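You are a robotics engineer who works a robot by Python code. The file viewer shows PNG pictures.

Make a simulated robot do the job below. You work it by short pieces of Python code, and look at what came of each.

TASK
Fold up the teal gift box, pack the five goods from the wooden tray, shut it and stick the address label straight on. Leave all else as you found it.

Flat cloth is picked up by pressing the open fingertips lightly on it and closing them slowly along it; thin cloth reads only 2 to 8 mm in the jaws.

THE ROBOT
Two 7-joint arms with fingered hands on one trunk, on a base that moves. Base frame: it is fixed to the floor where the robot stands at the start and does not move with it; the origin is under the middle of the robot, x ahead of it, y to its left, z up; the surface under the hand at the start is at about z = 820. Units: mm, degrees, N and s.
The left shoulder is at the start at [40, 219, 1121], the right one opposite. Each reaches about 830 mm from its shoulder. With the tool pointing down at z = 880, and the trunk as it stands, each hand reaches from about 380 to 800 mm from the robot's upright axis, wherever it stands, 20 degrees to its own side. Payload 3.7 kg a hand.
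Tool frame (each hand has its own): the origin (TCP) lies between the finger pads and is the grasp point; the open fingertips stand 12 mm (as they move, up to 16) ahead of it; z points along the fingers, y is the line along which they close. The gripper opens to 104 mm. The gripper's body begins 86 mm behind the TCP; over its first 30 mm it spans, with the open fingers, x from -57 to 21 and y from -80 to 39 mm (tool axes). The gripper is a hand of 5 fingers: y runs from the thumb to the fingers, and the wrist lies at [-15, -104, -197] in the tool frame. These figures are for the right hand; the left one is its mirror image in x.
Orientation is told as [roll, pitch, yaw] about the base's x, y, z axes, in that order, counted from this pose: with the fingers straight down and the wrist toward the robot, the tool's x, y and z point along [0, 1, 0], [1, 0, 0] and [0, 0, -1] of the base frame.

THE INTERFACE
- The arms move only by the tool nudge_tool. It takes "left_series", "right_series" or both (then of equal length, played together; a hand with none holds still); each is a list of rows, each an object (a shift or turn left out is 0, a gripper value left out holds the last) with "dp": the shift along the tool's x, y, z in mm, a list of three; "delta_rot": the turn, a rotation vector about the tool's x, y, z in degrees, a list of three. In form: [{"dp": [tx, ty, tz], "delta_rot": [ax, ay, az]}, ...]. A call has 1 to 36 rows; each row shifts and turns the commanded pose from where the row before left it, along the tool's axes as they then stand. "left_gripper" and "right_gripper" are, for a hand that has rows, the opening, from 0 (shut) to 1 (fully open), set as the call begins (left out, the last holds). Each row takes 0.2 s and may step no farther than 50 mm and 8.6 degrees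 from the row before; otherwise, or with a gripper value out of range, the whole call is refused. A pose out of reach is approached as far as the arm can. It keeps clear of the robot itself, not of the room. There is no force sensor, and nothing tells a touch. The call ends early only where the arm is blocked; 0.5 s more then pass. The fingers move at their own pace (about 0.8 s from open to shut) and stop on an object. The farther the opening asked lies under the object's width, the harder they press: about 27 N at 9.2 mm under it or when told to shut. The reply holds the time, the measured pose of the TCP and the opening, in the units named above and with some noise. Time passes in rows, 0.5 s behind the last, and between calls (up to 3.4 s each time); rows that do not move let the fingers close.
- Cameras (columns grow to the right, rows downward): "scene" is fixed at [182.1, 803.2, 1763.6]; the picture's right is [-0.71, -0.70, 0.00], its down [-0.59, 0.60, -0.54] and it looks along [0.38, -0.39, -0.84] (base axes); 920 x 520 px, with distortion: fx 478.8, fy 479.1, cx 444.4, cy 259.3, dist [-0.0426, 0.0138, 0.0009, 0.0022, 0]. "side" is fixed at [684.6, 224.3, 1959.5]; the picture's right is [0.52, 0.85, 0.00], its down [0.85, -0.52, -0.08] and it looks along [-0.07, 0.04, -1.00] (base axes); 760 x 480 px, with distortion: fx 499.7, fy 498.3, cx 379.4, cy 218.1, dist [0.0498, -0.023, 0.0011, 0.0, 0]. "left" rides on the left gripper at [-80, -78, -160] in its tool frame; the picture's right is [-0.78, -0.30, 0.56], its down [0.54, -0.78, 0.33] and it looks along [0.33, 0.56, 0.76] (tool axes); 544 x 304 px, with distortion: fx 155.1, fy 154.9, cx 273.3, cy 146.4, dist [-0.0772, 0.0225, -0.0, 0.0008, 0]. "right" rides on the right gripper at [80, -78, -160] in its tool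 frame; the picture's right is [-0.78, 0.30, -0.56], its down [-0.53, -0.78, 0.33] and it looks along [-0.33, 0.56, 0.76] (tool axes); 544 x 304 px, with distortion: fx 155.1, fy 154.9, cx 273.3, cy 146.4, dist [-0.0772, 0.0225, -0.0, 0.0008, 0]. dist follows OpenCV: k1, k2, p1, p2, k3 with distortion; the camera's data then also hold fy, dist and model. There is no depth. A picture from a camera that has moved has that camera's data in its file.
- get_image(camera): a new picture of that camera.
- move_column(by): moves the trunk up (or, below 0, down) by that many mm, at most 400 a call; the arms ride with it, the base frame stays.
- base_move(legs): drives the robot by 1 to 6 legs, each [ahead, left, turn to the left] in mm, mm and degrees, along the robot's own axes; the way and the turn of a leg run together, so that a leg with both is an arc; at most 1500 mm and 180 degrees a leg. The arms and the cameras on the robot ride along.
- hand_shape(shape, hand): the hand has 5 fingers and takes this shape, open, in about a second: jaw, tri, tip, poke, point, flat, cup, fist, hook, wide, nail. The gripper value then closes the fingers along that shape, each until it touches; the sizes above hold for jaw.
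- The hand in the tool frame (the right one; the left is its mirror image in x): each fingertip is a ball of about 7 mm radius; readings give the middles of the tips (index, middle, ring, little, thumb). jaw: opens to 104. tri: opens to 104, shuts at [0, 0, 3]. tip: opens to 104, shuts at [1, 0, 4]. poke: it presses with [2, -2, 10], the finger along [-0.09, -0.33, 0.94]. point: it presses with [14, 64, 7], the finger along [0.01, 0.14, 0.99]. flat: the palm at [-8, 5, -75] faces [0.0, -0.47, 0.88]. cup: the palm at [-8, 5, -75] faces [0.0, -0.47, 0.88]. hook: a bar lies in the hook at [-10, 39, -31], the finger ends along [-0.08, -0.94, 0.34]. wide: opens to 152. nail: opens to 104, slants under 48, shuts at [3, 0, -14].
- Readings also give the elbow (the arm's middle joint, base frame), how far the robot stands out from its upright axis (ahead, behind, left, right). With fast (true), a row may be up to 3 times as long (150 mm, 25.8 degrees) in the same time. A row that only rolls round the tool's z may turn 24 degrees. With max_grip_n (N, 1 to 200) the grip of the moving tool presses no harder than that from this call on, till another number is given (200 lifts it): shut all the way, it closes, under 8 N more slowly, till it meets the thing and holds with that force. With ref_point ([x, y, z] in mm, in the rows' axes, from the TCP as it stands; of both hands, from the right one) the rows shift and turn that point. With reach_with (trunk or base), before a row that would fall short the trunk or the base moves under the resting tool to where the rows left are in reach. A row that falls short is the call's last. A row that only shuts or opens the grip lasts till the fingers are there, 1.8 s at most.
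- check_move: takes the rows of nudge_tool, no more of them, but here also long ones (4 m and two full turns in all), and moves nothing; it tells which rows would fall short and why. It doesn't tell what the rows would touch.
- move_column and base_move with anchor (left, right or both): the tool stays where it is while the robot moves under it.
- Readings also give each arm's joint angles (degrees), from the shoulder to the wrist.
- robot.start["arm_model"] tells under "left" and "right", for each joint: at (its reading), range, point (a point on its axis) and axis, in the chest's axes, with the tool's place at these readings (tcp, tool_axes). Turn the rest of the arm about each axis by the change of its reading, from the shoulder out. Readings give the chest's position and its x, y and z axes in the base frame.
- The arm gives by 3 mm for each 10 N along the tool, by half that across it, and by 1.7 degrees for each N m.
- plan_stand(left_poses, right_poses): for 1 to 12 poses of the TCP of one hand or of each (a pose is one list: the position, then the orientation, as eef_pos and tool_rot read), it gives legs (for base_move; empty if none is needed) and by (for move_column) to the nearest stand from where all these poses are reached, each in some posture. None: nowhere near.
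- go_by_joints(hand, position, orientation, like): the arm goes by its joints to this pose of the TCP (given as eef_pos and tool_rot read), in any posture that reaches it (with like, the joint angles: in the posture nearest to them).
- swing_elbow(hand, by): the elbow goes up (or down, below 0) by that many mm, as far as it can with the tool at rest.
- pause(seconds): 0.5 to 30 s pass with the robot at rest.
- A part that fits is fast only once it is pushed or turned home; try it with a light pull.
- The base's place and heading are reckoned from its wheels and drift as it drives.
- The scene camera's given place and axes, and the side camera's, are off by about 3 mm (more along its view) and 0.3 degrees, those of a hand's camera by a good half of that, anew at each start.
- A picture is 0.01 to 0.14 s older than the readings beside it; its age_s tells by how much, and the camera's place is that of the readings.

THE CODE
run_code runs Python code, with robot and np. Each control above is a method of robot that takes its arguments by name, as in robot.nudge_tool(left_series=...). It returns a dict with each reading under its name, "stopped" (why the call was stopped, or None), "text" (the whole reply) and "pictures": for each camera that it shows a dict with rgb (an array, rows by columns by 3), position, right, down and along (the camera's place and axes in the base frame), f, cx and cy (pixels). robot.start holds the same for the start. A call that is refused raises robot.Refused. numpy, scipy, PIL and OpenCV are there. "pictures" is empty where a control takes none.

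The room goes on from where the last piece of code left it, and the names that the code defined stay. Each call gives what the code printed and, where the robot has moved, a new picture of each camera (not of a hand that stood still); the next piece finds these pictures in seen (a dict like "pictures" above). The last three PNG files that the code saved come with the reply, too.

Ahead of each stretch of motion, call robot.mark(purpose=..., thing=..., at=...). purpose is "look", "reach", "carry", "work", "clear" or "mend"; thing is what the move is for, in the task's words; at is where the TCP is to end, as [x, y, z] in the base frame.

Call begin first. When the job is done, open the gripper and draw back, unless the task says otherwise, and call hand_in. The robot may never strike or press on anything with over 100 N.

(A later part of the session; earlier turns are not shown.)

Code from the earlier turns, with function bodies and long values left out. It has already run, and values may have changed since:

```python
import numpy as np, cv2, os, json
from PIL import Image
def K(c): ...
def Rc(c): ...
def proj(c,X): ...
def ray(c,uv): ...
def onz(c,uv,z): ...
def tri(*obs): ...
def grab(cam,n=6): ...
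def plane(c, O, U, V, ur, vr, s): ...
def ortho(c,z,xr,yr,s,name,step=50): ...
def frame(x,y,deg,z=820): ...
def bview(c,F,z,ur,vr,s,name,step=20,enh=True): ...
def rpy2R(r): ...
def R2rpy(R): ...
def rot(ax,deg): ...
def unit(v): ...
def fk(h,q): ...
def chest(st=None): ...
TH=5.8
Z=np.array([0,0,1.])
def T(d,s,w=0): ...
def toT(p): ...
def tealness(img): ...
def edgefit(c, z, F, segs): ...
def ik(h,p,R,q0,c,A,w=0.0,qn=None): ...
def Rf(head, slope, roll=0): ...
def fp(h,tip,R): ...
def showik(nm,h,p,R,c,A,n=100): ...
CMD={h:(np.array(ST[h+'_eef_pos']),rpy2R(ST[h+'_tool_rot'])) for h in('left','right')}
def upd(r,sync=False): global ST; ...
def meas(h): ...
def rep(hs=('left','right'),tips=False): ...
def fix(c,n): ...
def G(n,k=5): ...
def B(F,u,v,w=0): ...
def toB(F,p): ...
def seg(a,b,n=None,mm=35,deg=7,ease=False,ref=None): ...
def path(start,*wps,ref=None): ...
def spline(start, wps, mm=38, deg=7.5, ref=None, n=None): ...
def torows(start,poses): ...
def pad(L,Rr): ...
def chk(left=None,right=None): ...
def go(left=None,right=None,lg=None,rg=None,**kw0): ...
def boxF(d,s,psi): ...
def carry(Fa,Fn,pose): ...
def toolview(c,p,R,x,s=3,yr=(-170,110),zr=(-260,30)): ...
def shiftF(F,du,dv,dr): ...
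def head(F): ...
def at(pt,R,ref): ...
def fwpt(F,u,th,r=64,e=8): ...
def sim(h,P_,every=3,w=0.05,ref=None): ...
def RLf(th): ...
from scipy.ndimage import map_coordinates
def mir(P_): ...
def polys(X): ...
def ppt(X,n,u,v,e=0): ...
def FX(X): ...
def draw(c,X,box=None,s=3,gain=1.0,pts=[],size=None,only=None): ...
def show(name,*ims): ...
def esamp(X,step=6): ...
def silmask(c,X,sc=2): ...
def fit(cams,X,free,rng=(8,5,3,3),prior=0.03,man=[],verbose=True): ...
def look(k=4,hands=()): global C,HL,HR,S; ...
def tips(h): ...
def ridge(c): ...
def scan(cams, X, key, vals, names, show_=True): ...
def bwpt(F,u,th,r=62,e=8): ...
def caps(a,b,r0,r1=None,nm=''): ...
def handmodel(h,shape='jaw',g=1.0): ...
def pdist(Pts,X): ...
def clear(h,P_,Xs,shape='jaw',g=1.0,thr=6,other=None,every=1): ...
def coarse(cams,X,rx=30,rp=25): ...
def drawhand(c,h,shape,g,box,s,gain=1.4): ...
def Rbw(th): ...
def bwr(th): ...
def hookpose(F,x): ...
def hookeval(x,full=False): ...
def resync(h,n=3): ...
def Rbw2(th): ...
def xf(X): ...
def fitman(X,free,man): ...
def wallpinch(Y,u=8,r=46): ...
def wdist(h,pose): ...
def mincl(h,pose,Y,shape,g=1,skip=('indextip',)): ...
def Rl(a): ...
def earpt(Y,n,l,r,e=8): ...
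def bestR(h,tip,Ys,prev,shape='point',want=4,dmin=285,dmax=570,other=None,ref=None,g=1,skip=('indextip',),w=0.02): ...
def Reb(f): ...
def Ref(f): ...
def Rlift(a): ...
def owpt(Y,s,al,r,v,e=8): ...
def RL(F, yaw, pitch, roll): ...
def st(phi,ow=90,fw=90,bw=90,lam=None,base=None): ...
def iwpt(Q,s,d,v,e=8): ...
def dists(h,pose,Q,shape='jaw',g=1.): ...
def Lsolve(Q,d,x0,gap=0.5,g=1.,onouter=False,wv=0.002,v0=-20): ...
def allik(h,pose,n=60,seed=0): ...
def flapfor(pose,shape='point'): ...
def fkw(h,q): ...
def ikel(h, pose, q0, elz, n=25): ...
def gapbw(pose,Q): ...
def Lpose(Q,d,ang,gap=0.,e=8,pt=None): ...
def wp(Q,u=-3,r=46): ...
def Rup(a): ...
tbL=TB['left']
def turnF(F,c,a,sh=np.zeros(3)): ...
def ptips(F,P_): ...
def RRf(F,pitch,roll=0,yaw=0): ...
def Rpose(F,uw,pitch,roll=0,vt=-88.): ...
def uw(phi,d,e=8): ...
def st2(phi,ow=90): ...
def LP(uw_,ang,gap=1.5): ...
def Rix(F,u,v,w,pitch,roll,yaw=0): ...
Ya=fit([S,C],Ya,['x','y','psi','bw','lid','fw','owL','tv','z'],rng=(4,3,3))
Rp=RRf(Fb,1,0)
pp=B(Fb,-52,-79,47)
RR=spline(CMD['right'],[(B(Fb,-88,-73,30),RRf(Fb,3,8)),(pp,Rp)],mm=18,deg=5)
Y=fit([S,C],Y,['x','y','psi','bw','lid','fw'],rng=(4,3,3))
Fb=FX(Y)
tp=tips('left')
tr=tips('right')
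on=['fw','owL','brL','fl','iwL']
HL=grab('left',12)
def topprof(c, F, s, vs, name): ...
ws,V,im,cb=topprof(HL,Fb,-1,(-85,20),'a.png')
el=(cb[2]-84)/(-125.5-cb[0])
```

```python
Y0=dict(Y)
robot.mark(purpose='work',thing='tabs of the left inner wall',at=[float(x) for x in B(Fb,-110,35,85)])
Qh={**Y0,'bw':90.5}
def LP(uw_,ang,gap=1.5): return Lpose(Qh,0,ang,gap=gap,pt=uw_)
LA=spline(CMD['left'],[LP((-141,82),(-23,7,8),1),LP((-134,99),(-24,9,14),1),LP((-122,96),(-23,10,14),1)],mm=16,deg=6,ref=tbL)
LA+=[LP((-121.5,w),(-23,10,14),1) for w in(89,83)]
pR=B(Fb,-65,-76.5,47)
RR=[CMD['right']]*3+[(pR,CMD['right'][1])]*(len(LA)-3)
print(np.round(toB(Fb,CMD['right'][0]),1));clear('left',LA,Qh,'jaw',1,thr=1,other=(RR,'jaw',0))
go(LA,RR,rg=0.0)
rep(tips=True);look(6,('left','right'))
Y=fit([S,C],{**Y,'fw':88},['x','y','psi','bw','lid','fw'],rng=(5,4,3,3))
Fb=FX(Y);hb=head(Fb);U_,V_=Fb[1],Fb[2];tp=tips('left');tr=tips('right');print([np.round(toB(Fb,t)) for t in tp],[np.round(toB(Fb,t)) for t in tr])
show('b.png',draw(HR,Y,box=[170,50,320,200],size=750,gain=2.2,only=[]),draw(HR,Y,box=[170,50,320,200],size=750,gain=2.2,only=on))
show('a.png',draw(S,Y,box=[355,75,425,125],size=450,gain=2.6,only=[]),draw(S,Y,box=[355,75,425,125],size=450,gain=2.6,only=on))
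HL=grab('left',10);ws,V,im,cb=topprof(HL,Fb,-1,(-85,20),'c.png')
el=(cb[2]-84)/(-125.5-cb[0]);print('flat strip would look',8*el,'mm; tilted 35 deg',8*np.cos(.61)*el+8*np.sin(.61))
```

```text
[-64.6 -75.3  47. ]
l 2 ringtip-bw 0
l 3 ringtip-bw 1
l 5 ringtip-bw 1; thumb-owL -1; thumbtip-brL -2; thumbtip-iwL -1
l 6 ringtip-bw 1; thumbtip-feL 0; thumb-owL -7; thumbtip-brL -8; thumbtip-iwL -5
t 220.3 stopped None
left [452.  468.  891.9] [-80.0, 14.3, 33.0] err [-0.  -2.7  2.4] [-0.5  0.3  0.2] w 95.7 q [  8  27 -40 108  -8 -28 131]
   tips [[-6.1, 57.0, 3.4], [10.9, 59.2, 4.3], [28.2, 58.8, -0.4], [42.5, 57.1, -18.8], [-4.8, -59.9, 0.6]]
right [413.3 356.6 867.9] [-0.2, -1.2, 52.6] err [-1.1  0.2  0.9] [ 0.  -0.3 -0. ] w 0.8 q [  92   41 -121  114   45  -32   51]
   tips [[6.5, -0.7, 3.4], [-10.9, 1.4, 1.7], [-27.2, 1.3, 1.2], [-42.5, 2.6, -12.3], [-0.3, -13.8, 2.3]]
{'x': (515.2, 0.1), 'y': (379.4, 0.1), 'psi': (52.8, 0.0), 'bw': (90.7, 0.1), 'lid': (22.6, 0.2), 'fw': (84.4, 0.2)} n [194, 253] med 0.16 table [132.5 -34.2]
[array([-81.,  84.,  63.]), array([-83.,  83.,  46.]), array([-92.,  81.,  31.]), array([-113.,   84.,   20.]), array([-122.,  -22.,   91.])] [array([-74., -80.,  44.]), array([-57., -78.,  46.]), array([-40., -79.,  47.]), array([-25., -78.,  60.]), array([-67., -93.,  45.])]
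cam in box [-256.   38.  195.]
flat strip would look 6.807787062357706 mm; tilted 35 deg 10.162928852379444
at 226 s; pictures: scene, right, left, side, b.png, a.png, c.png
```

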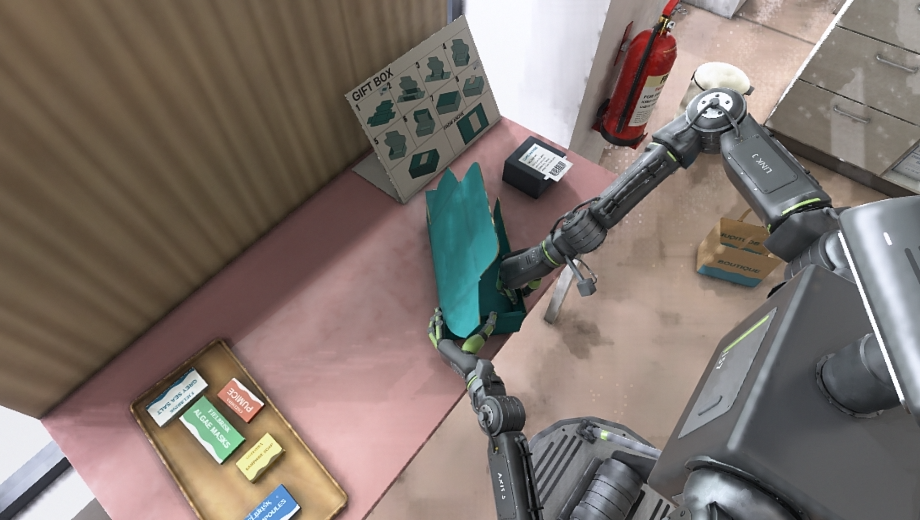

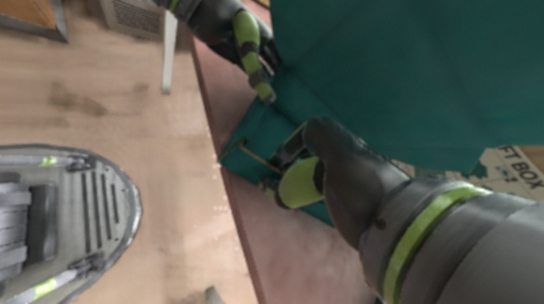

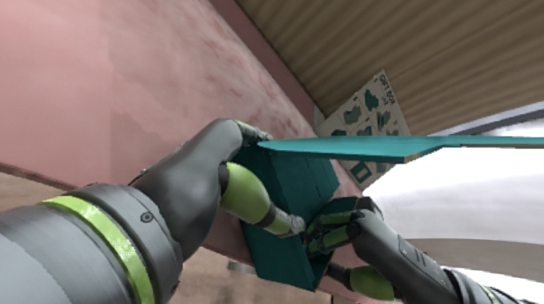

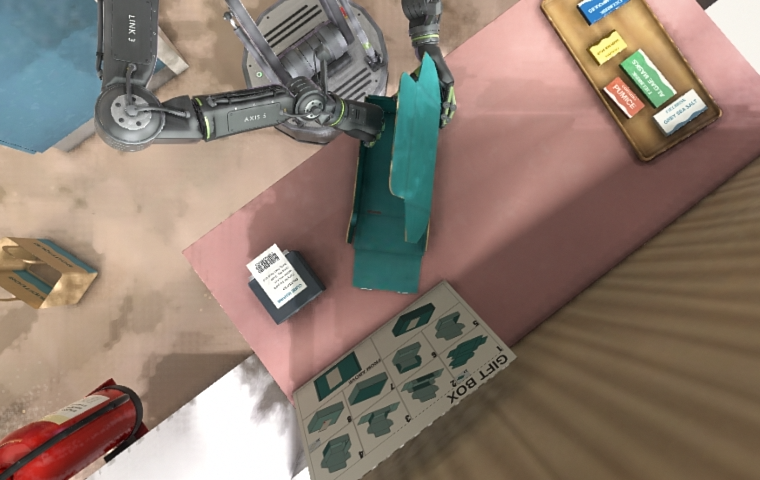

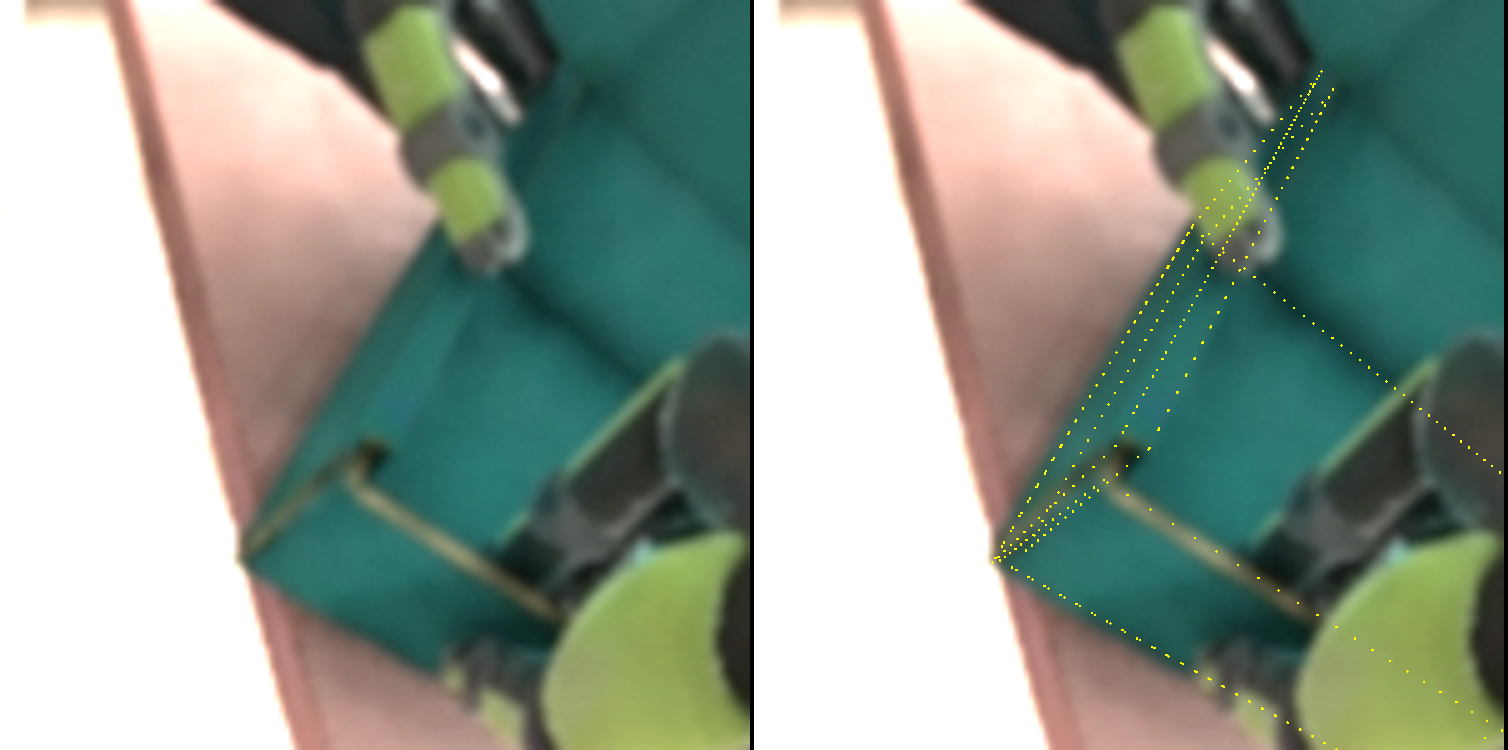

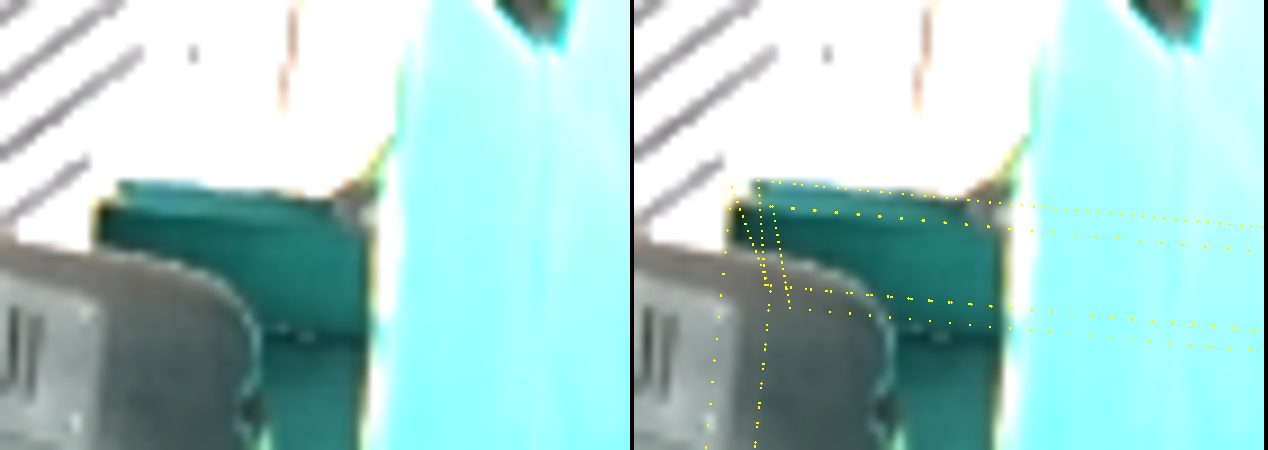

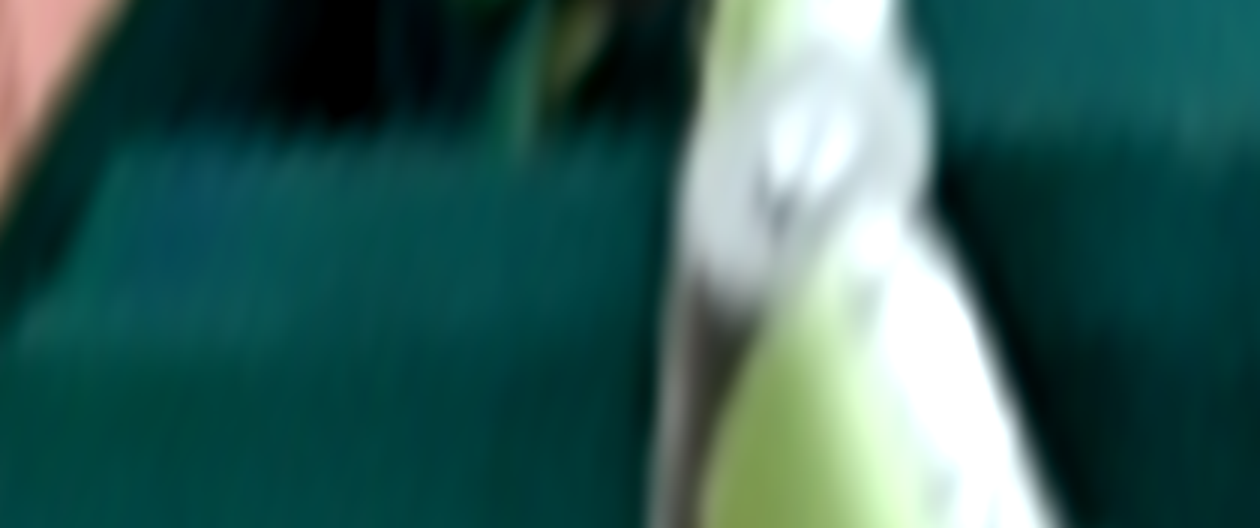

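```python
pl,Rl_=CMD['left'];pr,Rr_=CMD['right']
LL=[(pl+Z*z,Rl_) for z in(5,6,6,2,-1)];RR=[(pr+V_*d,Rr_) for d in(2,7,11,11,11)]
robot.mark(purpose='work',thing='front wall and left tabs of the gift box',at=[float(x) for x in RR[-1][0]])
go(LL,RR)
rep(tips=True);look(4,('left','right'))
Y=fit([S,C],{**Y,'fw':88},['x','y','psi','bw','lid','fw'],rng=(5,4,3,3))
Fb=FX(Y);hb=head(Fb);U_,V_=Fb[1],Fb[2];tp=tips('left');tr=tips('right');print([np.round(toB(Fb,t)) for t in tp],[np.round(toB(Fb,t)) for t in tr])
show('b.png',draw(HR,Y,box=[170,50,320,200],size=750,gain=2.2,only=[]),draw(HR,Y,box=[170,50,320,200],size=750,gain=2.2,only=on))
show('a.png',draw(S,Y,box=[355,75,425,125],size=450,gain=2.6,only=[]),draw(S,Y,box=[355,75,425,125],size=450,gain=2.6,only=on))
HL=grab('left',10);ws,V,im,cb=topprof(HL,Fb,-1,(-85,20),'c.png')
el=(cb[2]-84)/(-125.5-cb[0]);print('flat strip would look',8*el,'mm; tilted 35 deg',8*np.cos(.61)*el+8*np.sin(.61))
```

```text
t 227.6 stopped None
left [452.8 471.9 892.8] [-79.9, 13.9, 33.0] err [0.8 1.2 4.3] [-0.2 -0.   0.1] w 93.4 q [  8  27 -39 108  -8 -27 131]
   tips [[-5.8, 60.3, 2.5], [10.9, 59.2, 4.3], [25.9, 61.1, 1.0], [43.2, 58.5, -19.7], [-2.8, -56.6, 1.0]]
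right [420.6 364.2 868.3] [0.0, -0.9, 52.8] err [-0.5 -1.   1.3] [-0.1  0.1  0.2] w 0.0 q [  92   40 -121  112   47  -31   51]
   tips [[6.5, -0.7, 3.4], [-11.3, -0.1, 2.0], [-28.3, -1.2, 0.2], [-43.0, 1.7, -12.0], [0.0, -13.4, 2.6]]
{'x': (517.3, 0.1), 'y': (380.7, 0.1), 'psi': (52.6, 0.0), 'bw': (90.1, 0.1), 'lid': (23.1, 0.2), 'fw': (91.6, 0.1)} n [288, 248] med 0.29 table [134.7 -33.1]
[array([-83.,  88.,  63.]), array([-86.,  84.,  47.]), array([-92.,  84.,  33.]), array([-116.,   87.,   21.]), array([-123.,  -19.,   89.])] [array([-73., -73.,  45.]), array([-55., -72.,  46.]), array([-38., -73.,  48.]), array([-24., -70.,  60.]), array([-67., -85.,  45.])]
cam in box [-258.   36.  197.]
flat strip would look 6.828512522172504 mm; tilted 35 deg 10.17991643443558
at 232 s; pictures: scene, right, side, b.png, a.png, c.png
```

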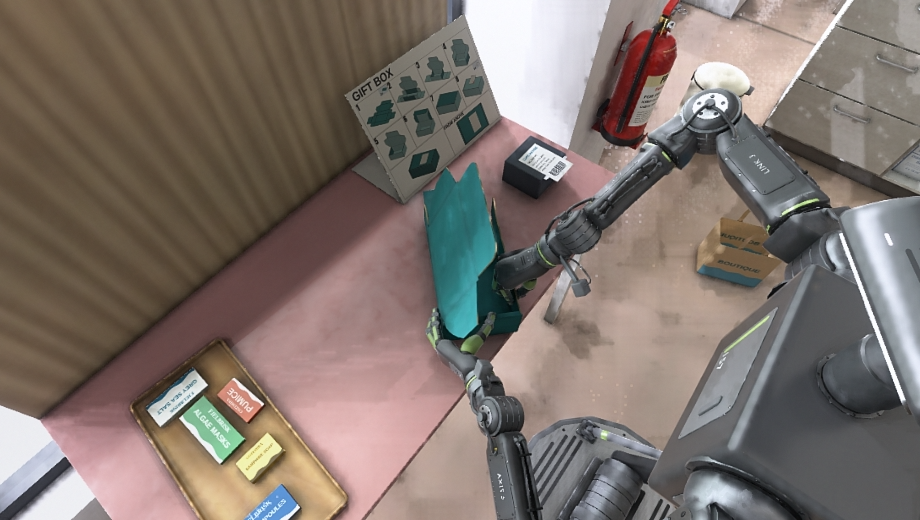

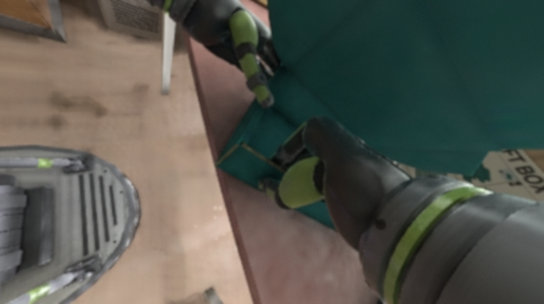

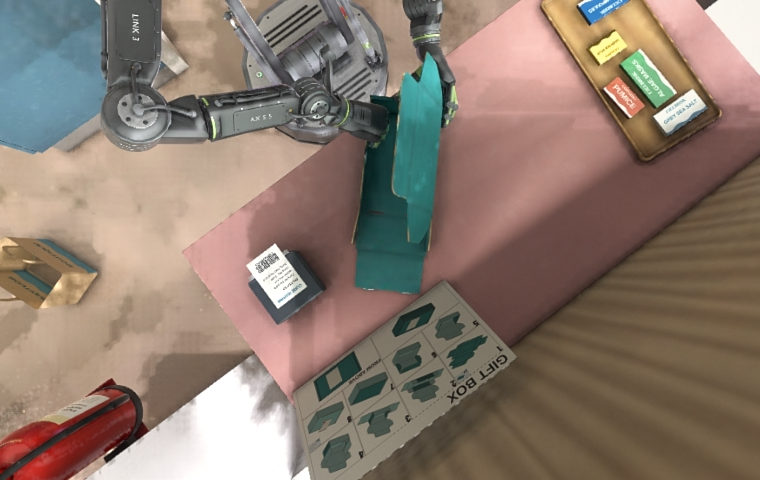

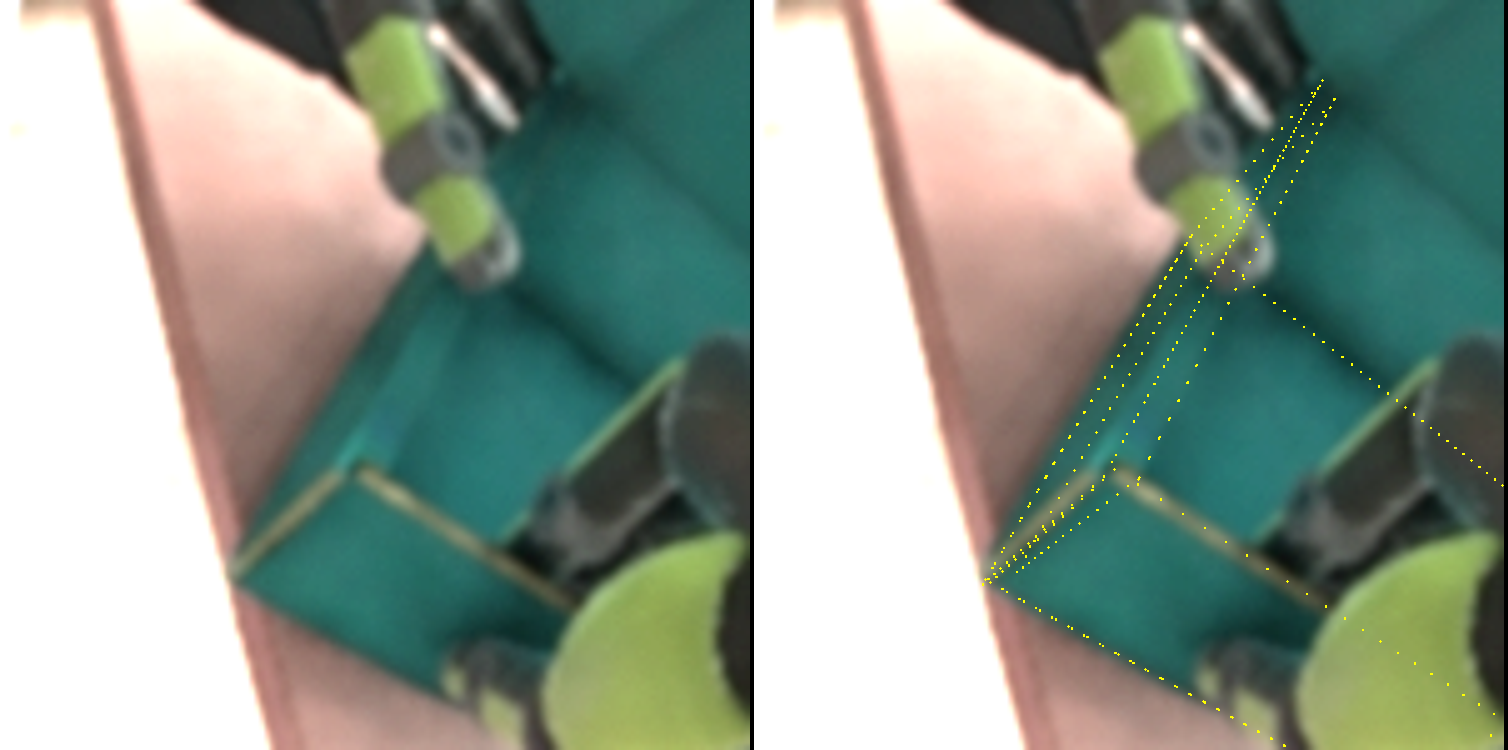

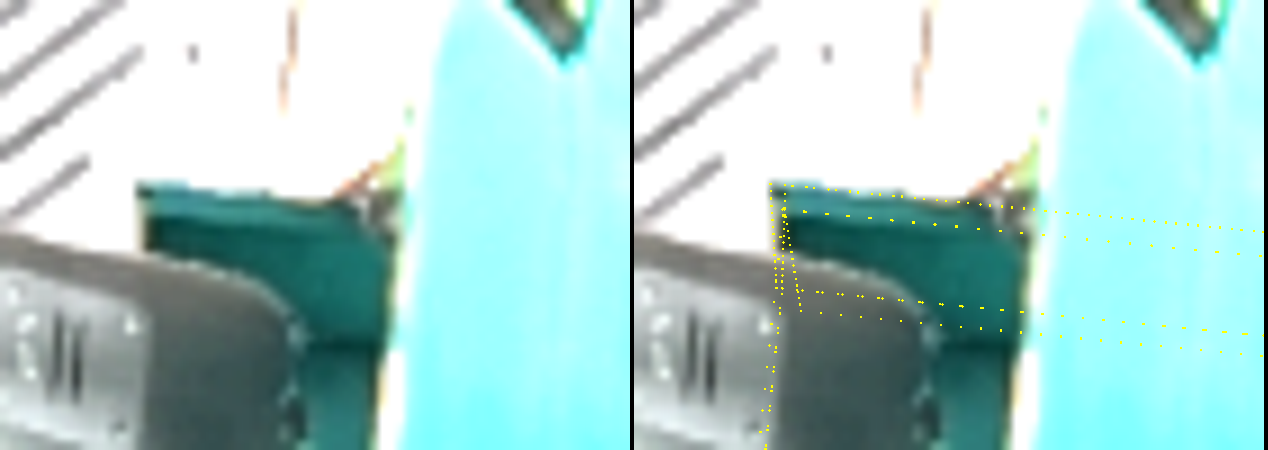

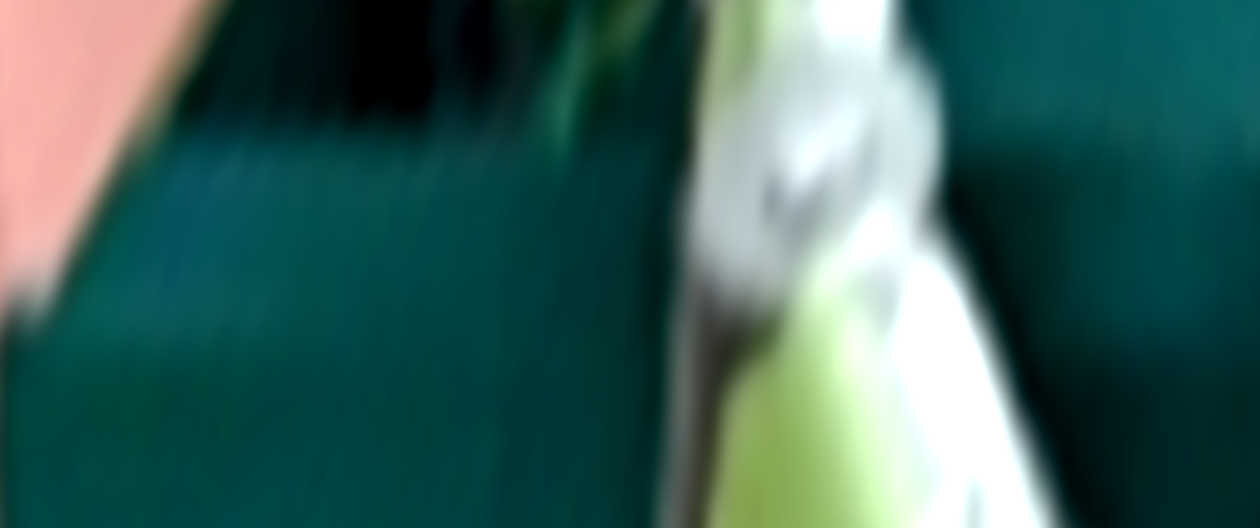

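```python
Y.update(brL=82,iwL=98,owL=90,feL=90,beL=90,sfL=7)
Y0=dict(Y)
def lidst(lam,bw=None):  # lam: lid lean forward of vertical
    bw=(90 if lam>10 else 84.5) if bw is None else bw;return {**Y0,'bw':bw,'lid':90+lam-bw,'sfL':7 if lam>20 else -3}
def onflap(lam,u=-142,s=95): return ppt(lidst(lam),'sfL',u,160+s,8)
W=[at(B(Fb,-140,-19,104),RL(Fb,-10,8,14),tbL),at(B(Fb,-146,5,150),RL(Fb,-4,4,16),tbL)]
LA=spline(CMD['left'],W+[at(onflap(23),RL(Fb,-4,3,18),tbL)],mm=24,ref=tbL);Qs=[lidst(23)]*len(LA)
for lam in(12,0,-12,-24,-35,-45):LA.append(at(onflap(lam),RL(Fb,-4+(23-lam)*.12,3,18+(23-lam)*.15),tbL));Qs.append(lidst(lam))
for P_ in LA[::2]:ptips(Fb,P_)
clear('left',LA,Qs,'jaw',1,thr=5)
sim('left',LA,every=3,w=0)
print(np.round([toT(p) for p in polys(lidst(-45))['sfR']]),np.round([toT(p) for p in polys(lidst(-45))['tf']]))
```

```text
[(-105, 89, 70), (-108, 86, 53), (-114, 84, 38), (-134, 82, 27), (-134, -23, 92)]
[(-131, 103, 99), (-132, 100, 83), (-137, 96, 67), (-157, 91, 56), (-144, -11, 123)]
[(-139, 126, 129), (-139, 122, 112), (-144, 118, 96), (-162, 111, 85), (-145, 12, 156)]
[(-139, 164, 141), (-139, 159, 125), (-143, 154, 109), (-161, 146, 98), (-142, 52, 175)]
[(-145, 209, 137), (-144, 203, 121), (-148, 197, 105), (-166, 187, 94), (-142, 99, 177)]
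[(-150, 242, 117), (-150, 235, 102), (-153, 228, 87), (-170, 217, 76), (-142, 135, 164)]
l 0 ringtip-bw -2; ring-beL 0; ring-owL -1; thumbtip-brL 5; ringtip-iwL 3
l 1 ringtip-owL 3
l 3 thenar-sfL 0
l 4 thenar-sfL -6
l 5 thumb-sfL -8
l 6 thumb-sfL -9
l 7 thumb-sfL -10
l 8 thumb-sfL -10
l 9 thenar-sfL -10
l 10 thenar-sfL -12
l 11 thenar-sfL -10
0 [  1  23 -34 112 -16 -30 132] 0.0 elbow [-350.  367.   91.] pt [69. 75. 78.]
3 [ -4  16 -28 121 -23 -38 134] 0.0 elbow [-377.  337.   81.] pt [ 69. 105. 126.]
6 [  2  20 -24 121 -12 -44 135] 0.0 elbow [-341.  357.   88.] pt [105. 143. 155.]
9 [  7  22 -19 115  -5 -44 138] 0.0 elbow [-317.  371.   97.] pt [146. 193. 147.]
11 [  8  22 -17 109  -3 -42 139] 0.0 elbow [-312.  370.   97.] pt [163. 215. 127.]
[[278. -47.  85.]
 [296. -57.  90.]
 [317. -62. 100.]
 [340. -64. 115.]
 [364. -62. 133.]
 [390. -34. 171.]
 [349.  28. 188.]] [[348.  34. 192.]
 [376.  63. 233.]
 [378.  75. 242.]
 [371.  87. 246.]
 [240. 210. 246.]
 [227. 216. 242.]
 [216. 214. 233.]
 [188. 184. 192.]]
at 232 s; pictures: none, as the robot has not moved
```

```python
def onflap(lam,u=-152,s=95): return ppt(lidst(lam),'sfL',u,160+s,8)
W=[at(B(Fb,-136,-13,102),RL(Fb,-12,8,14),tbL),at(B(Fb,-153,5,148),RL(Fb,8,4,12),tbL)]
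LA=spline(CMD['left'],W+[at(onflap(23),RL(Fb,20,3,10),tbL)],mm=24,ref=tbL);Qs=[lidst(23)]*len(LA)
for lam in(12,0,-12,-24,-35,-45):LA.append(at(onflap(lam),RL(Fb,20+(23-lam)*.1,3,10+(23-lam)*.12),tbL));Qs.append(lidst(lam))
for P_ in LA[::2]:ptips(Fb,P_)
clear('left',LA,Qs,'jaw',1,thr=5)
# target frame for the right side and the left hand's floor hold there
Ft=boxF(100,60,-30);hbt=head(Ft)
Rhold=rpy2R([0,-6,hbt-22]);phold=B(Ft,-45,-6,4)
Lw=(B(Ft,-200,-150,190),rpy2R([-15,-25,hbt-5]))
print(np.round(toT(Lw[0])),np.round(toT(phold)),np.round(toT(LA[-1][0])),R2rpy(LA[-1][1]))
LB=spline(LA[-1],[at(onflap(-20,-205),RL(Fb,22,8,5),tbL),(T(60,330,200),rpy2R([-45,-5,20])),(T(10,400,200),rpy2R([-12,-15,-15]))],mm=34)
clear('left',LB,[lidst(-35),lidst(-20)]+[lidst(-10)]*30,'jaw',1,thr=8)
print(len(LA),len(LB));sim('left',LA+LB,every=3,w=0)
```

```text
[(-106, 96, 74), (-108, 93, 57), (-114, 91, 41), (-134, 88, 31), (-133, -16, 96)]
[(-145, 112, 108), (-146, 109, 92), (-151, 106, 75), (-169, 99, 64), (-146, -4, 128)]
[(-181, 126, 140), (-181, 123, 123), (-184, 119, 106), (-200, 109, 94), (-154, 13, 156)]
[(-195, 160, 158), (-194, 158, 141), (-196, 154, 125), (-210, 141, 112), (-152, 52, 175)]
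[(-199, 205, 154), (-198, 202, 137), (-200, 197, 121), (-213, 183, 109), (-152, 100, 177)]
[(-203, 237, 136), (-201, 234, 119), (-202, 228, 103), (-215, 213, 91), (-152, 135, 164)]
l 0 ringtip-bw 5
l 5 thumb-sfL -4
l 6 thumbtip-sfL -0
l 7 thumbtip-sfL -0
l 8 thumbtip-sfL -0
l 9 thumbtip-sfL -0
l 10 thumbtip-sfL -0
l 11 thumbtip-sfL 0
[ 70. 308. 190.] [117. 102.   4.] [139. 234. 136.] [-86.84304649  18.13424595  80.34155269]
l 0 thumbtip-sfL 6
12 17
0 [  1  22 -34 112 -16 -31 132] 0.0 elbow [-348.  367.   91.] pt [74. 79. 82.]
3 [-11   5 -25 122 -41 -39 135] 0.0 elbow [-416.  275.   74.] pt [ 59. 120. 132.]
6 [-10  -7 -20 122 -54 -44 136] 0.0 elbow [-407.  212.   75.] pt [ 79. 164. 163.]
9 [ -3  -5 -13 117 -45 -46 136] 0.0 elbow [-366.  225.   72.] pt [121. 213. 156.]
12 [ -5   0 -11 120 -42 -46 134] 0.0 elbow [-378.  252.   70.] pt [110. 240. 152.]
15 [ -8  23 -10 132 -19 -50 119] 0.0 elbow [-392.  378.   95.] pt [ 74. 259. 179.]
18 [ -7  54  -5 132  13 -42 112] 0.0 elbow [-375.  512.  199.] pt [ 68. 287. 193.]
21 [ -1  85 -13 122  47 -21  93] 0.0 elbow [-352.  572.  356.] pt [ 64. 319. 199.]
24 [  8  94 -22 116  97 -18  30] 0.0 elbow [-354.  573.  405.] pt [ 48. 351. 200.]
27 [ 21 101 -37 115 124 -21 -15] 0.0 elbow [-373.  569.  440.] pt [ 21. 387. 200.]
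28 [ 26 103 -42 115 128 -23 -27] 0.0 elbow [-382.  568.  447.] pt [ 10. 400. 200.]
at 232 s; pictures: none, as the robot has not moved
```

```python
LB=spline(LA[-1],[at(onflap(-30,-172),RL(Fb,22,6,12),tbL),at(onflap(-18,-222),RL(Fb,14,14,0),tbL)],mm=24,ref=tbL)
LL=LA+LB
r=robot.check_move(left_series=torows(CMD['left'],LL));print(r['text'][:120])
assert 'every row' in r['text']
robot.mark(purpose='work',thing='lid of the gift box',at=[float(x) for x in LA[-1][0]])
go(LL)
rep(tips=True);look(2);look(3)
Y={**Y0,'bw':85,'lid':-5}
best=max(((np.sum([( (silmask(c,{**Y,'lid':a},1)>0)==(tealness(c['rgb'])>0.06)).sum() for c in(S,C)]),a) for a in range(-35,20,3)));Y['lid']=best[1]
Y=fit([S,C],Y,['x','y','psi','bw','lid','fw','sfL'],rng=(6,4,3,3))
Fb=FX(Y);hb=head(Fb);U_,V_=Fb[1],Fb[2]
show('a.png',draw(S,Y,size=620,gain=1.3),draw(C,Y,size=620,gain=1.3))
```

```text
every row is in reach
left fingertips at the last pose, as now bent (base frame): [[458.0, 713.0, 1000.0], [456.0, 715.0
t 238.2 stopped None
left [432.2 660.5 994.8] [-76.2, 0.3, 66.6] err [0.6 0.2 0.4] [-0.4 -0.1  0. ] w 101.0 q [ -6  27 -16 131 -26 -54 130]
   tips [[-6.3, 58.3, 2.0], [10.9, 59.2, 4.3], [26.7, 59.4, 0.4], [43.2, 58.5, -19.7], [0.0, -59.5, 1.6]]
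right [420.7 365.3 867.4] [-0.1, -1.2, 52.8] err [-0.4  0.1  0.4] [ 0.1 -0.2  0.2] w 0.0 q [  92   40 -121  112   46  -31   51]
   tips [[6.5, -0.7, 3.4], [-8.4, 0.0, 2.5], [-26.8, 0.4, 1.5], [-43.0, 1.7, -12.0], [-0.6, -11.4, 2.3]]
{'x': (518.2, 0.1), 'y': (381.4, 0.1), 'psi': (51.8, 0.0), 'bw': (84.2, 0.3), 'lid': (-2.8, 0.4), 'fw': (92.1, 0.2), 'sfL': (-2.6, 0.3)} n [345, 228] med 0.23 table [135.6 -32.5]
at 238 s; pictures: scene, left, side, a.png
```

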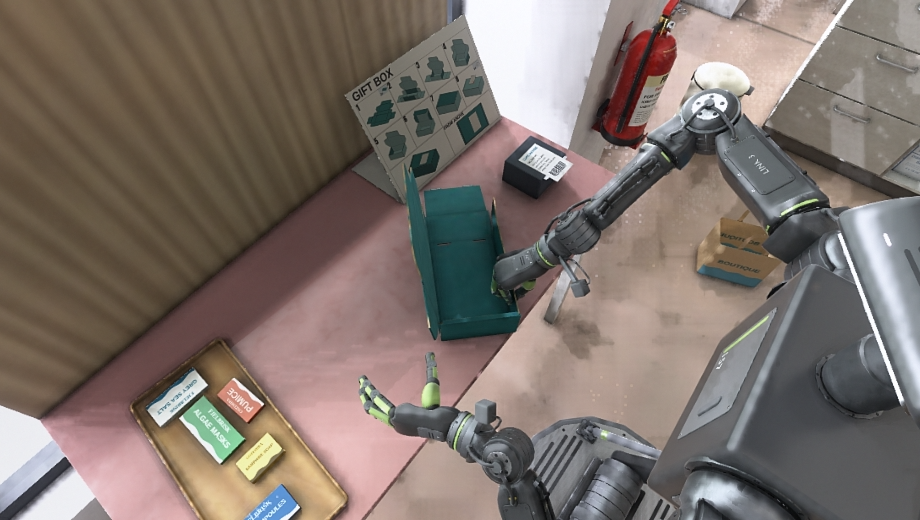

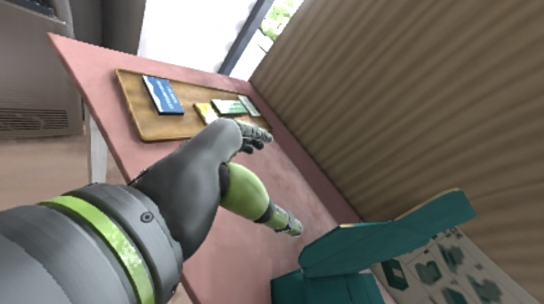

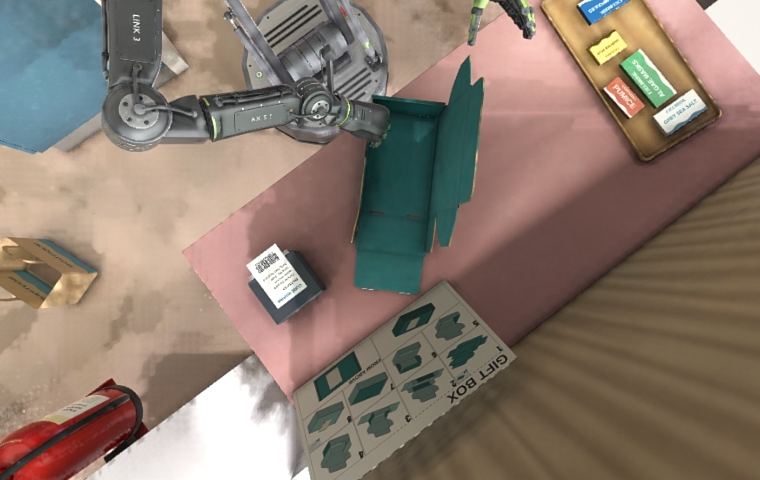

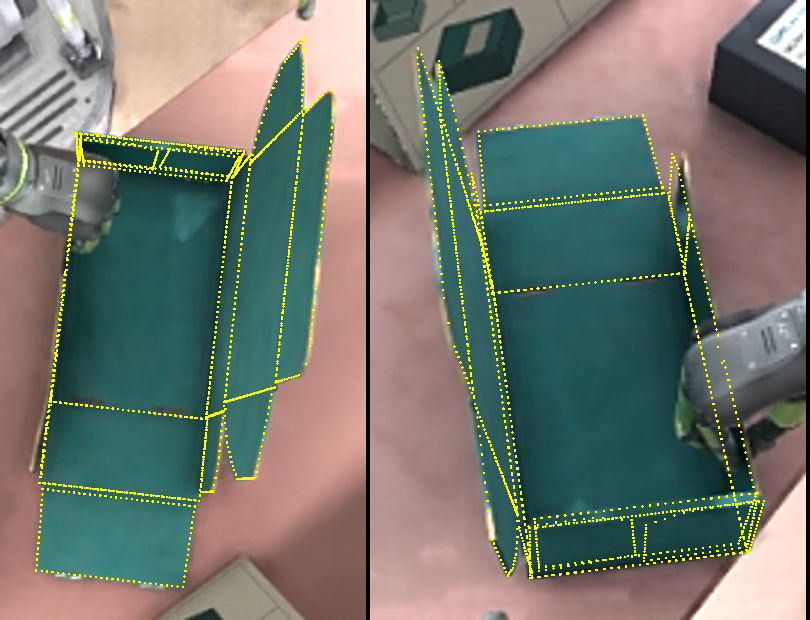

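```python
d0,s0=toT(Fb[0])[:2];ps0=head(Fb)-TH
Fs=[];Qs=[]
N=15
for i in range(1,N+1):
    t=i/N;t=t*t*(3-2*t)*.4+t*.6
    F=boxF(d0+(100-d0)*t,s0+(45-s0)*min(1,np.sin(min(t*1.5,1)*np.pi/2)),ps0+(-30-ps0)*t);Fs.append(F);Qs.append({**Y,'x':F[0][0],'y':F[0][1],'psi':head(F)})
RR=[carry(Fb,F,CMD['right']) for F in Fs]
for Q in Qs[::2]:
    P_=polys(Q);a=np.array([toT(p) for p in P_['iwR']]);b=np.array([toT(p) for n in('sfR','tf','sfL') for p in P_[n]])
    print(np.round(a[1][:2]),np.round(a[2][:2]),'lid max depth',round(b[:,0].max()),'max s',round(b[:,1].max()))
LW=spline(CMD['left'],[(T(75,350,165),rpy2R([-45,-8,35])),(T(45,400,140),rpy2R([-8,-14,-8]))],n=N)
print(np.round(toT(CMD['left'][0])));clear('left',LW,Qs,'jaw',1,thr=25,other=(RR,'jaw',0))
sim('left',LW,every=3,w=0);sim('right',RR,every=3,w=0)
from scipy.spatial.transform import Rotation as Rot
print(max(np.linalg.norm(x['delta_rot']) for x in torows(CMD['left'],LW)),max(np.linalg.norm(x['delta_rot']) for x in torows(CMD['right'],RR)))
```

```text
[ 279. -289.] [ 385. -190.] lid max depth 337 max s 186
[ 232. -287.] [ 353. -207.] lid max depth 321 max s 211
[ 172. -279.] [ 306. -223.] lid max depth 294 max s 232
[ 104. -265.] [ 246. -237.] lid max depth 258 max s 240
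[  36. -247.] [ 181. -249.] lid max depth 236 max s 229
[ -26. -225.] [ 116. -256.] lid max depth 254 max s 205
[ -75. -198.] [  59. -253.] lid max depth 275 max s 179
[-109. -172.] [  17. -244.] lid max depth 287 max s 156
[ 78. 254. 174.]
0 [ -5  36 -14 131 -17 -52 127] 0.0 elbow [-375.  440.  128.] pt [ 79. 271. 174.]
3 [ -6  61 -10 128   6 -42 121] 0.0 elbow [-367.  534.  231.] pt [ 78. 318. 170.]
6 [  0  82 -18 122  26 -29 108] 0.0 elbow [-351.  570.  337.] pt [ 75. 351. 165.]
9 [  7  88 -26 117  45 -19  77] 0.0 elbow [-350.  574.  373.] pt [ 67. 375. 158.]
12 [  9  91 -28 114  70 -19  36] 0.0 elbow [-351.  574.  385.] pt [ 55. 393. 148.]
14 [  9  91 -27 114  78 -22  16] 0.0 elbow [-352.  574.  388.] pt [ 45. 400. 140.]
0 [  89   38 -118  112   43  -37   57] 0.0 elbow [-110. -361.  373.] pt [ 36. -25.  47.]
3 [  83   27 -110  111   35  -56   77] 0.0 elbow [ -84. -309.  342.] pt [32. 31. 47.]
6 [  78   13 -105  104   35  -74   93] 0.0 elbow [ -65. -233.  319.] pt [35. 87. 47.]
9 [  76    2 -102   92   37  -87  104] 0.0 elbow [ -65. -171.  304.] pt [ 47. 120.  47.]
12 [ 74  -6 -99  80  40 -94 112] 0.0 elbow [ -72. -127.  296.] pt [ 62. 134.  47.]
14 [ 73 -10 -98  73  41 -97 115] 0.0 elbow [ -77. -107.  294.] pt [ 70. 139.  47.]
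6.259535344322566 6.076747076126937
at 238 s; pictures: none, as the robot has not moved
```

```python
r=robot.check_move(left_series=torows(CMD['left'],LW),right_series=torows(CMD['right'],RR));print(r['text'][:200])
assert 'every row' in r['text']
robot.mark(purpose='carry',thing='gift box, turned so its right flap overhangs the table edge',at=[float(x) for x in RR[-1][0]])
go(LW,RR)
rep(tips=True);look(2);look(3,('left','right'))
Y=coarse([S,C],Qs[-1],10,6)
Y=fit([S,C],Y,['x','y','psi','bw','lid','fw','owR','feR','beR'],rng=(6,4,3,3))
Fb=FX(Y);hb=head(Fb);U_,V_=Fb[1],Fb[2];print(np.round(toB(Fb,meas('right')[0])))
show('a.png',draw(S,Y,size=620,gain=1.3),draw(C,Y,size=620,gain=1.3))
```

```text
every row is in reach
left fingertips at the last pose, as now bent (base frame): [[440.0, 789.0, 972.0], [444.0, 805.0, 968.0], [446.0, 822.0, 970.0], [443.0, 841.0, 987.0], [328.0, 811.0, 943.0]]
ri
t 242.4 stopped None
left [385.7 802.6 960.2] [-8.4, -13.9, -7.7] err [1.4 0.1 0.2] [-0.4  0.2  0.2] w 96.4 q [  8  91 -25 114  77 -23  18]
   tips [[-6.3, 58.3, 2.0], [10.9, 59.2, 4.3], [26.7, 59.4, 0.4], [43.2, 58.5, -19.7], [0.0, -59.5, 1.6]]
right [435.8 547.5 868.4] [0.1, -1.1, -23.4] err [0.1 2.3 1.4] [ 0.1 -0.1  0. ] w 0.0 q [  68   -9  -92   74   33 -100  111]
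   tips [[6.1, 0.1, 3.5], [-11.9, 0.6, 0.9], [-29.1, 0.5, -0.1], [-43.0, 1.7, -12.0], [-0.6, -11.4, 2.3]]
{'x': (473.7, 0.1), 'y': (454.8, 0.1), 'psi': (-25.4, 0.0), 'bw': (85.9, 0.2), 'lid': (-2.8, 0.3), 'fw': (90.9, 0.2), 'owR': (1.6, 0.3), 'feR': (-8.5, 0.5), 'beR': (-0.0, 0.5)} n [255, 272] med 0.21 table [98.8 45. ]
[-67. -74.  48.]
at 244 s; pictures: scene, right, left, side
```

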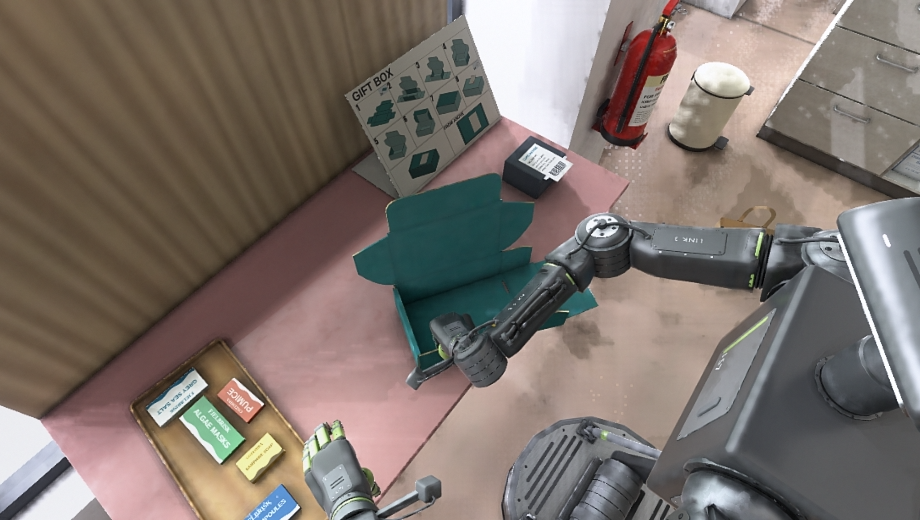

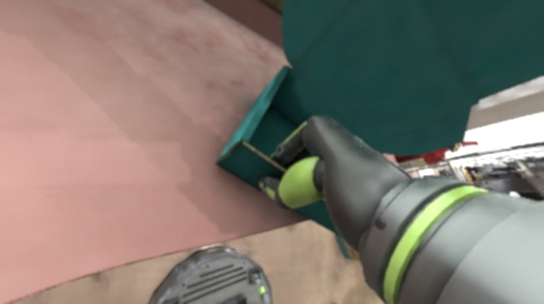

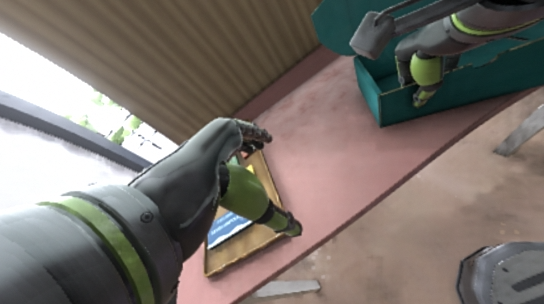

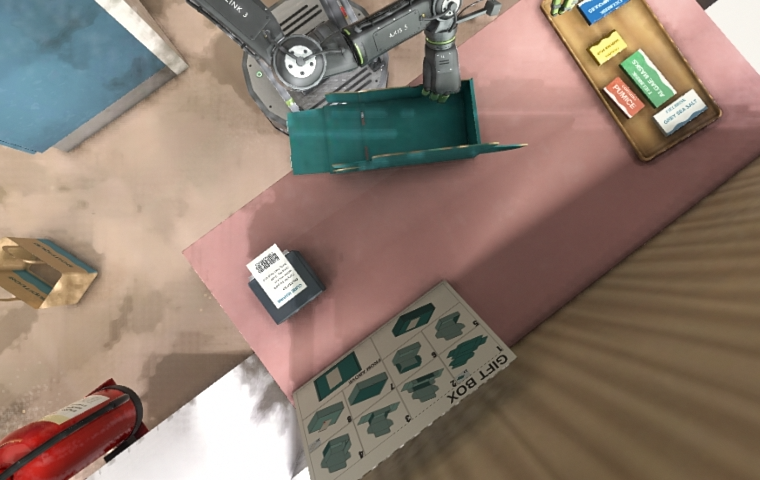

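```python
Y0=dict(Y)
AB,nmB=handmodel('right','jaw',0.)
for n_,t_ in(('indextip',(6,6,4)),('middletip',(-11,6,4)),('ringtip',(-27,7,0)),('littletip',(-42,9,-12)),('thumbtip',(0,-8,3))):AB[nmB==n_,:3]=t_
def earang(pose,name,Q,lo=-15):
    W=pose[0]+AB[:,:3]@pose[1].T
    for th in np.arange(150,lo,-1.):
        d=pdist(W,{**Q,name:th})[name]-AB[:,3]
        if d.min()<0:return th+1,nmB[d.argmin()]
    return None,''
mid=np.array([-11,6,4.])
def Rb(u,v,w,yaw,pitch,roll=0): return at(B(Fb,u,v,w),RRf(Fb,pitch,roll,yaw),mid)
FE=[Rb(176,-112,42,35,38),Rb(174,-80,42,45,38),Rb(160,-48,42,60,38),Rb(134,-28,42,75,38),Rb(110,-22,42,85,38),Rb(88,-21,42,88,38)]
for P_ in FE:print(earang(P_,'feR',Y0))
Q1={**Y0,'feR':70}
BE=[Rb(192,112,40,72,42),Rb(184,88,40,72,42),Rb(166,56,40,70,42),Rb(138,30,40,64,40),Rb(112,22,40,58,38),Rb(90,22,40,54,36)]
for P_ in BE:print(earang(P_,'beR',Q1))
print('front');clear('right',FE,[{**Y0,'feR':earang(P_,'feR',Y0)[0] or -8} for P_ in FE],'jaw',0,thr=8)
print('back');clear('right',BE,[{**Q1,'beR':earang(P_,'beR',Q1)[0] or 0} for P_ in BE],'jaw',0,thr=8)
```

```text
(np.float64(-12.0), np.str_('ring'))
(np.float64(19.0), np.str_('ring'))
(np.float64(56.0), np.str_('middle'))
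(np.float64(104.0), np.str_('index'))
(np.float64(131.0), np.str_('index'))
(np.float64(147.0), np.str_('index'))
(np.float64(-2.0), np.str_('index'))
(np.float64(24.0), np.str_('index'))
(np.float64(62.0), np.str_('index'))
(np.float64(95.0), np.str_('index'))
(np.float64(115.0), np.str_('index'))
(np.float64(132.0), np.str_('ring'))
front
r 0 ring-feR 1
r 1 ring-feR 1
r 2 middle-feR 1
r 3 index-feR 0
r 4 index-feR 0
r 5 index-feR 0
back
r 0 index-beR 0
r 1 index-beR 0
r 2 index-beR 0
r 3 index-beR 1
r 4 thenar-feR -11; index-beR 1
r 5 thenar-feR -8; ring-beR 0
at 244 s; pictures: none, as the robot has not moved
```

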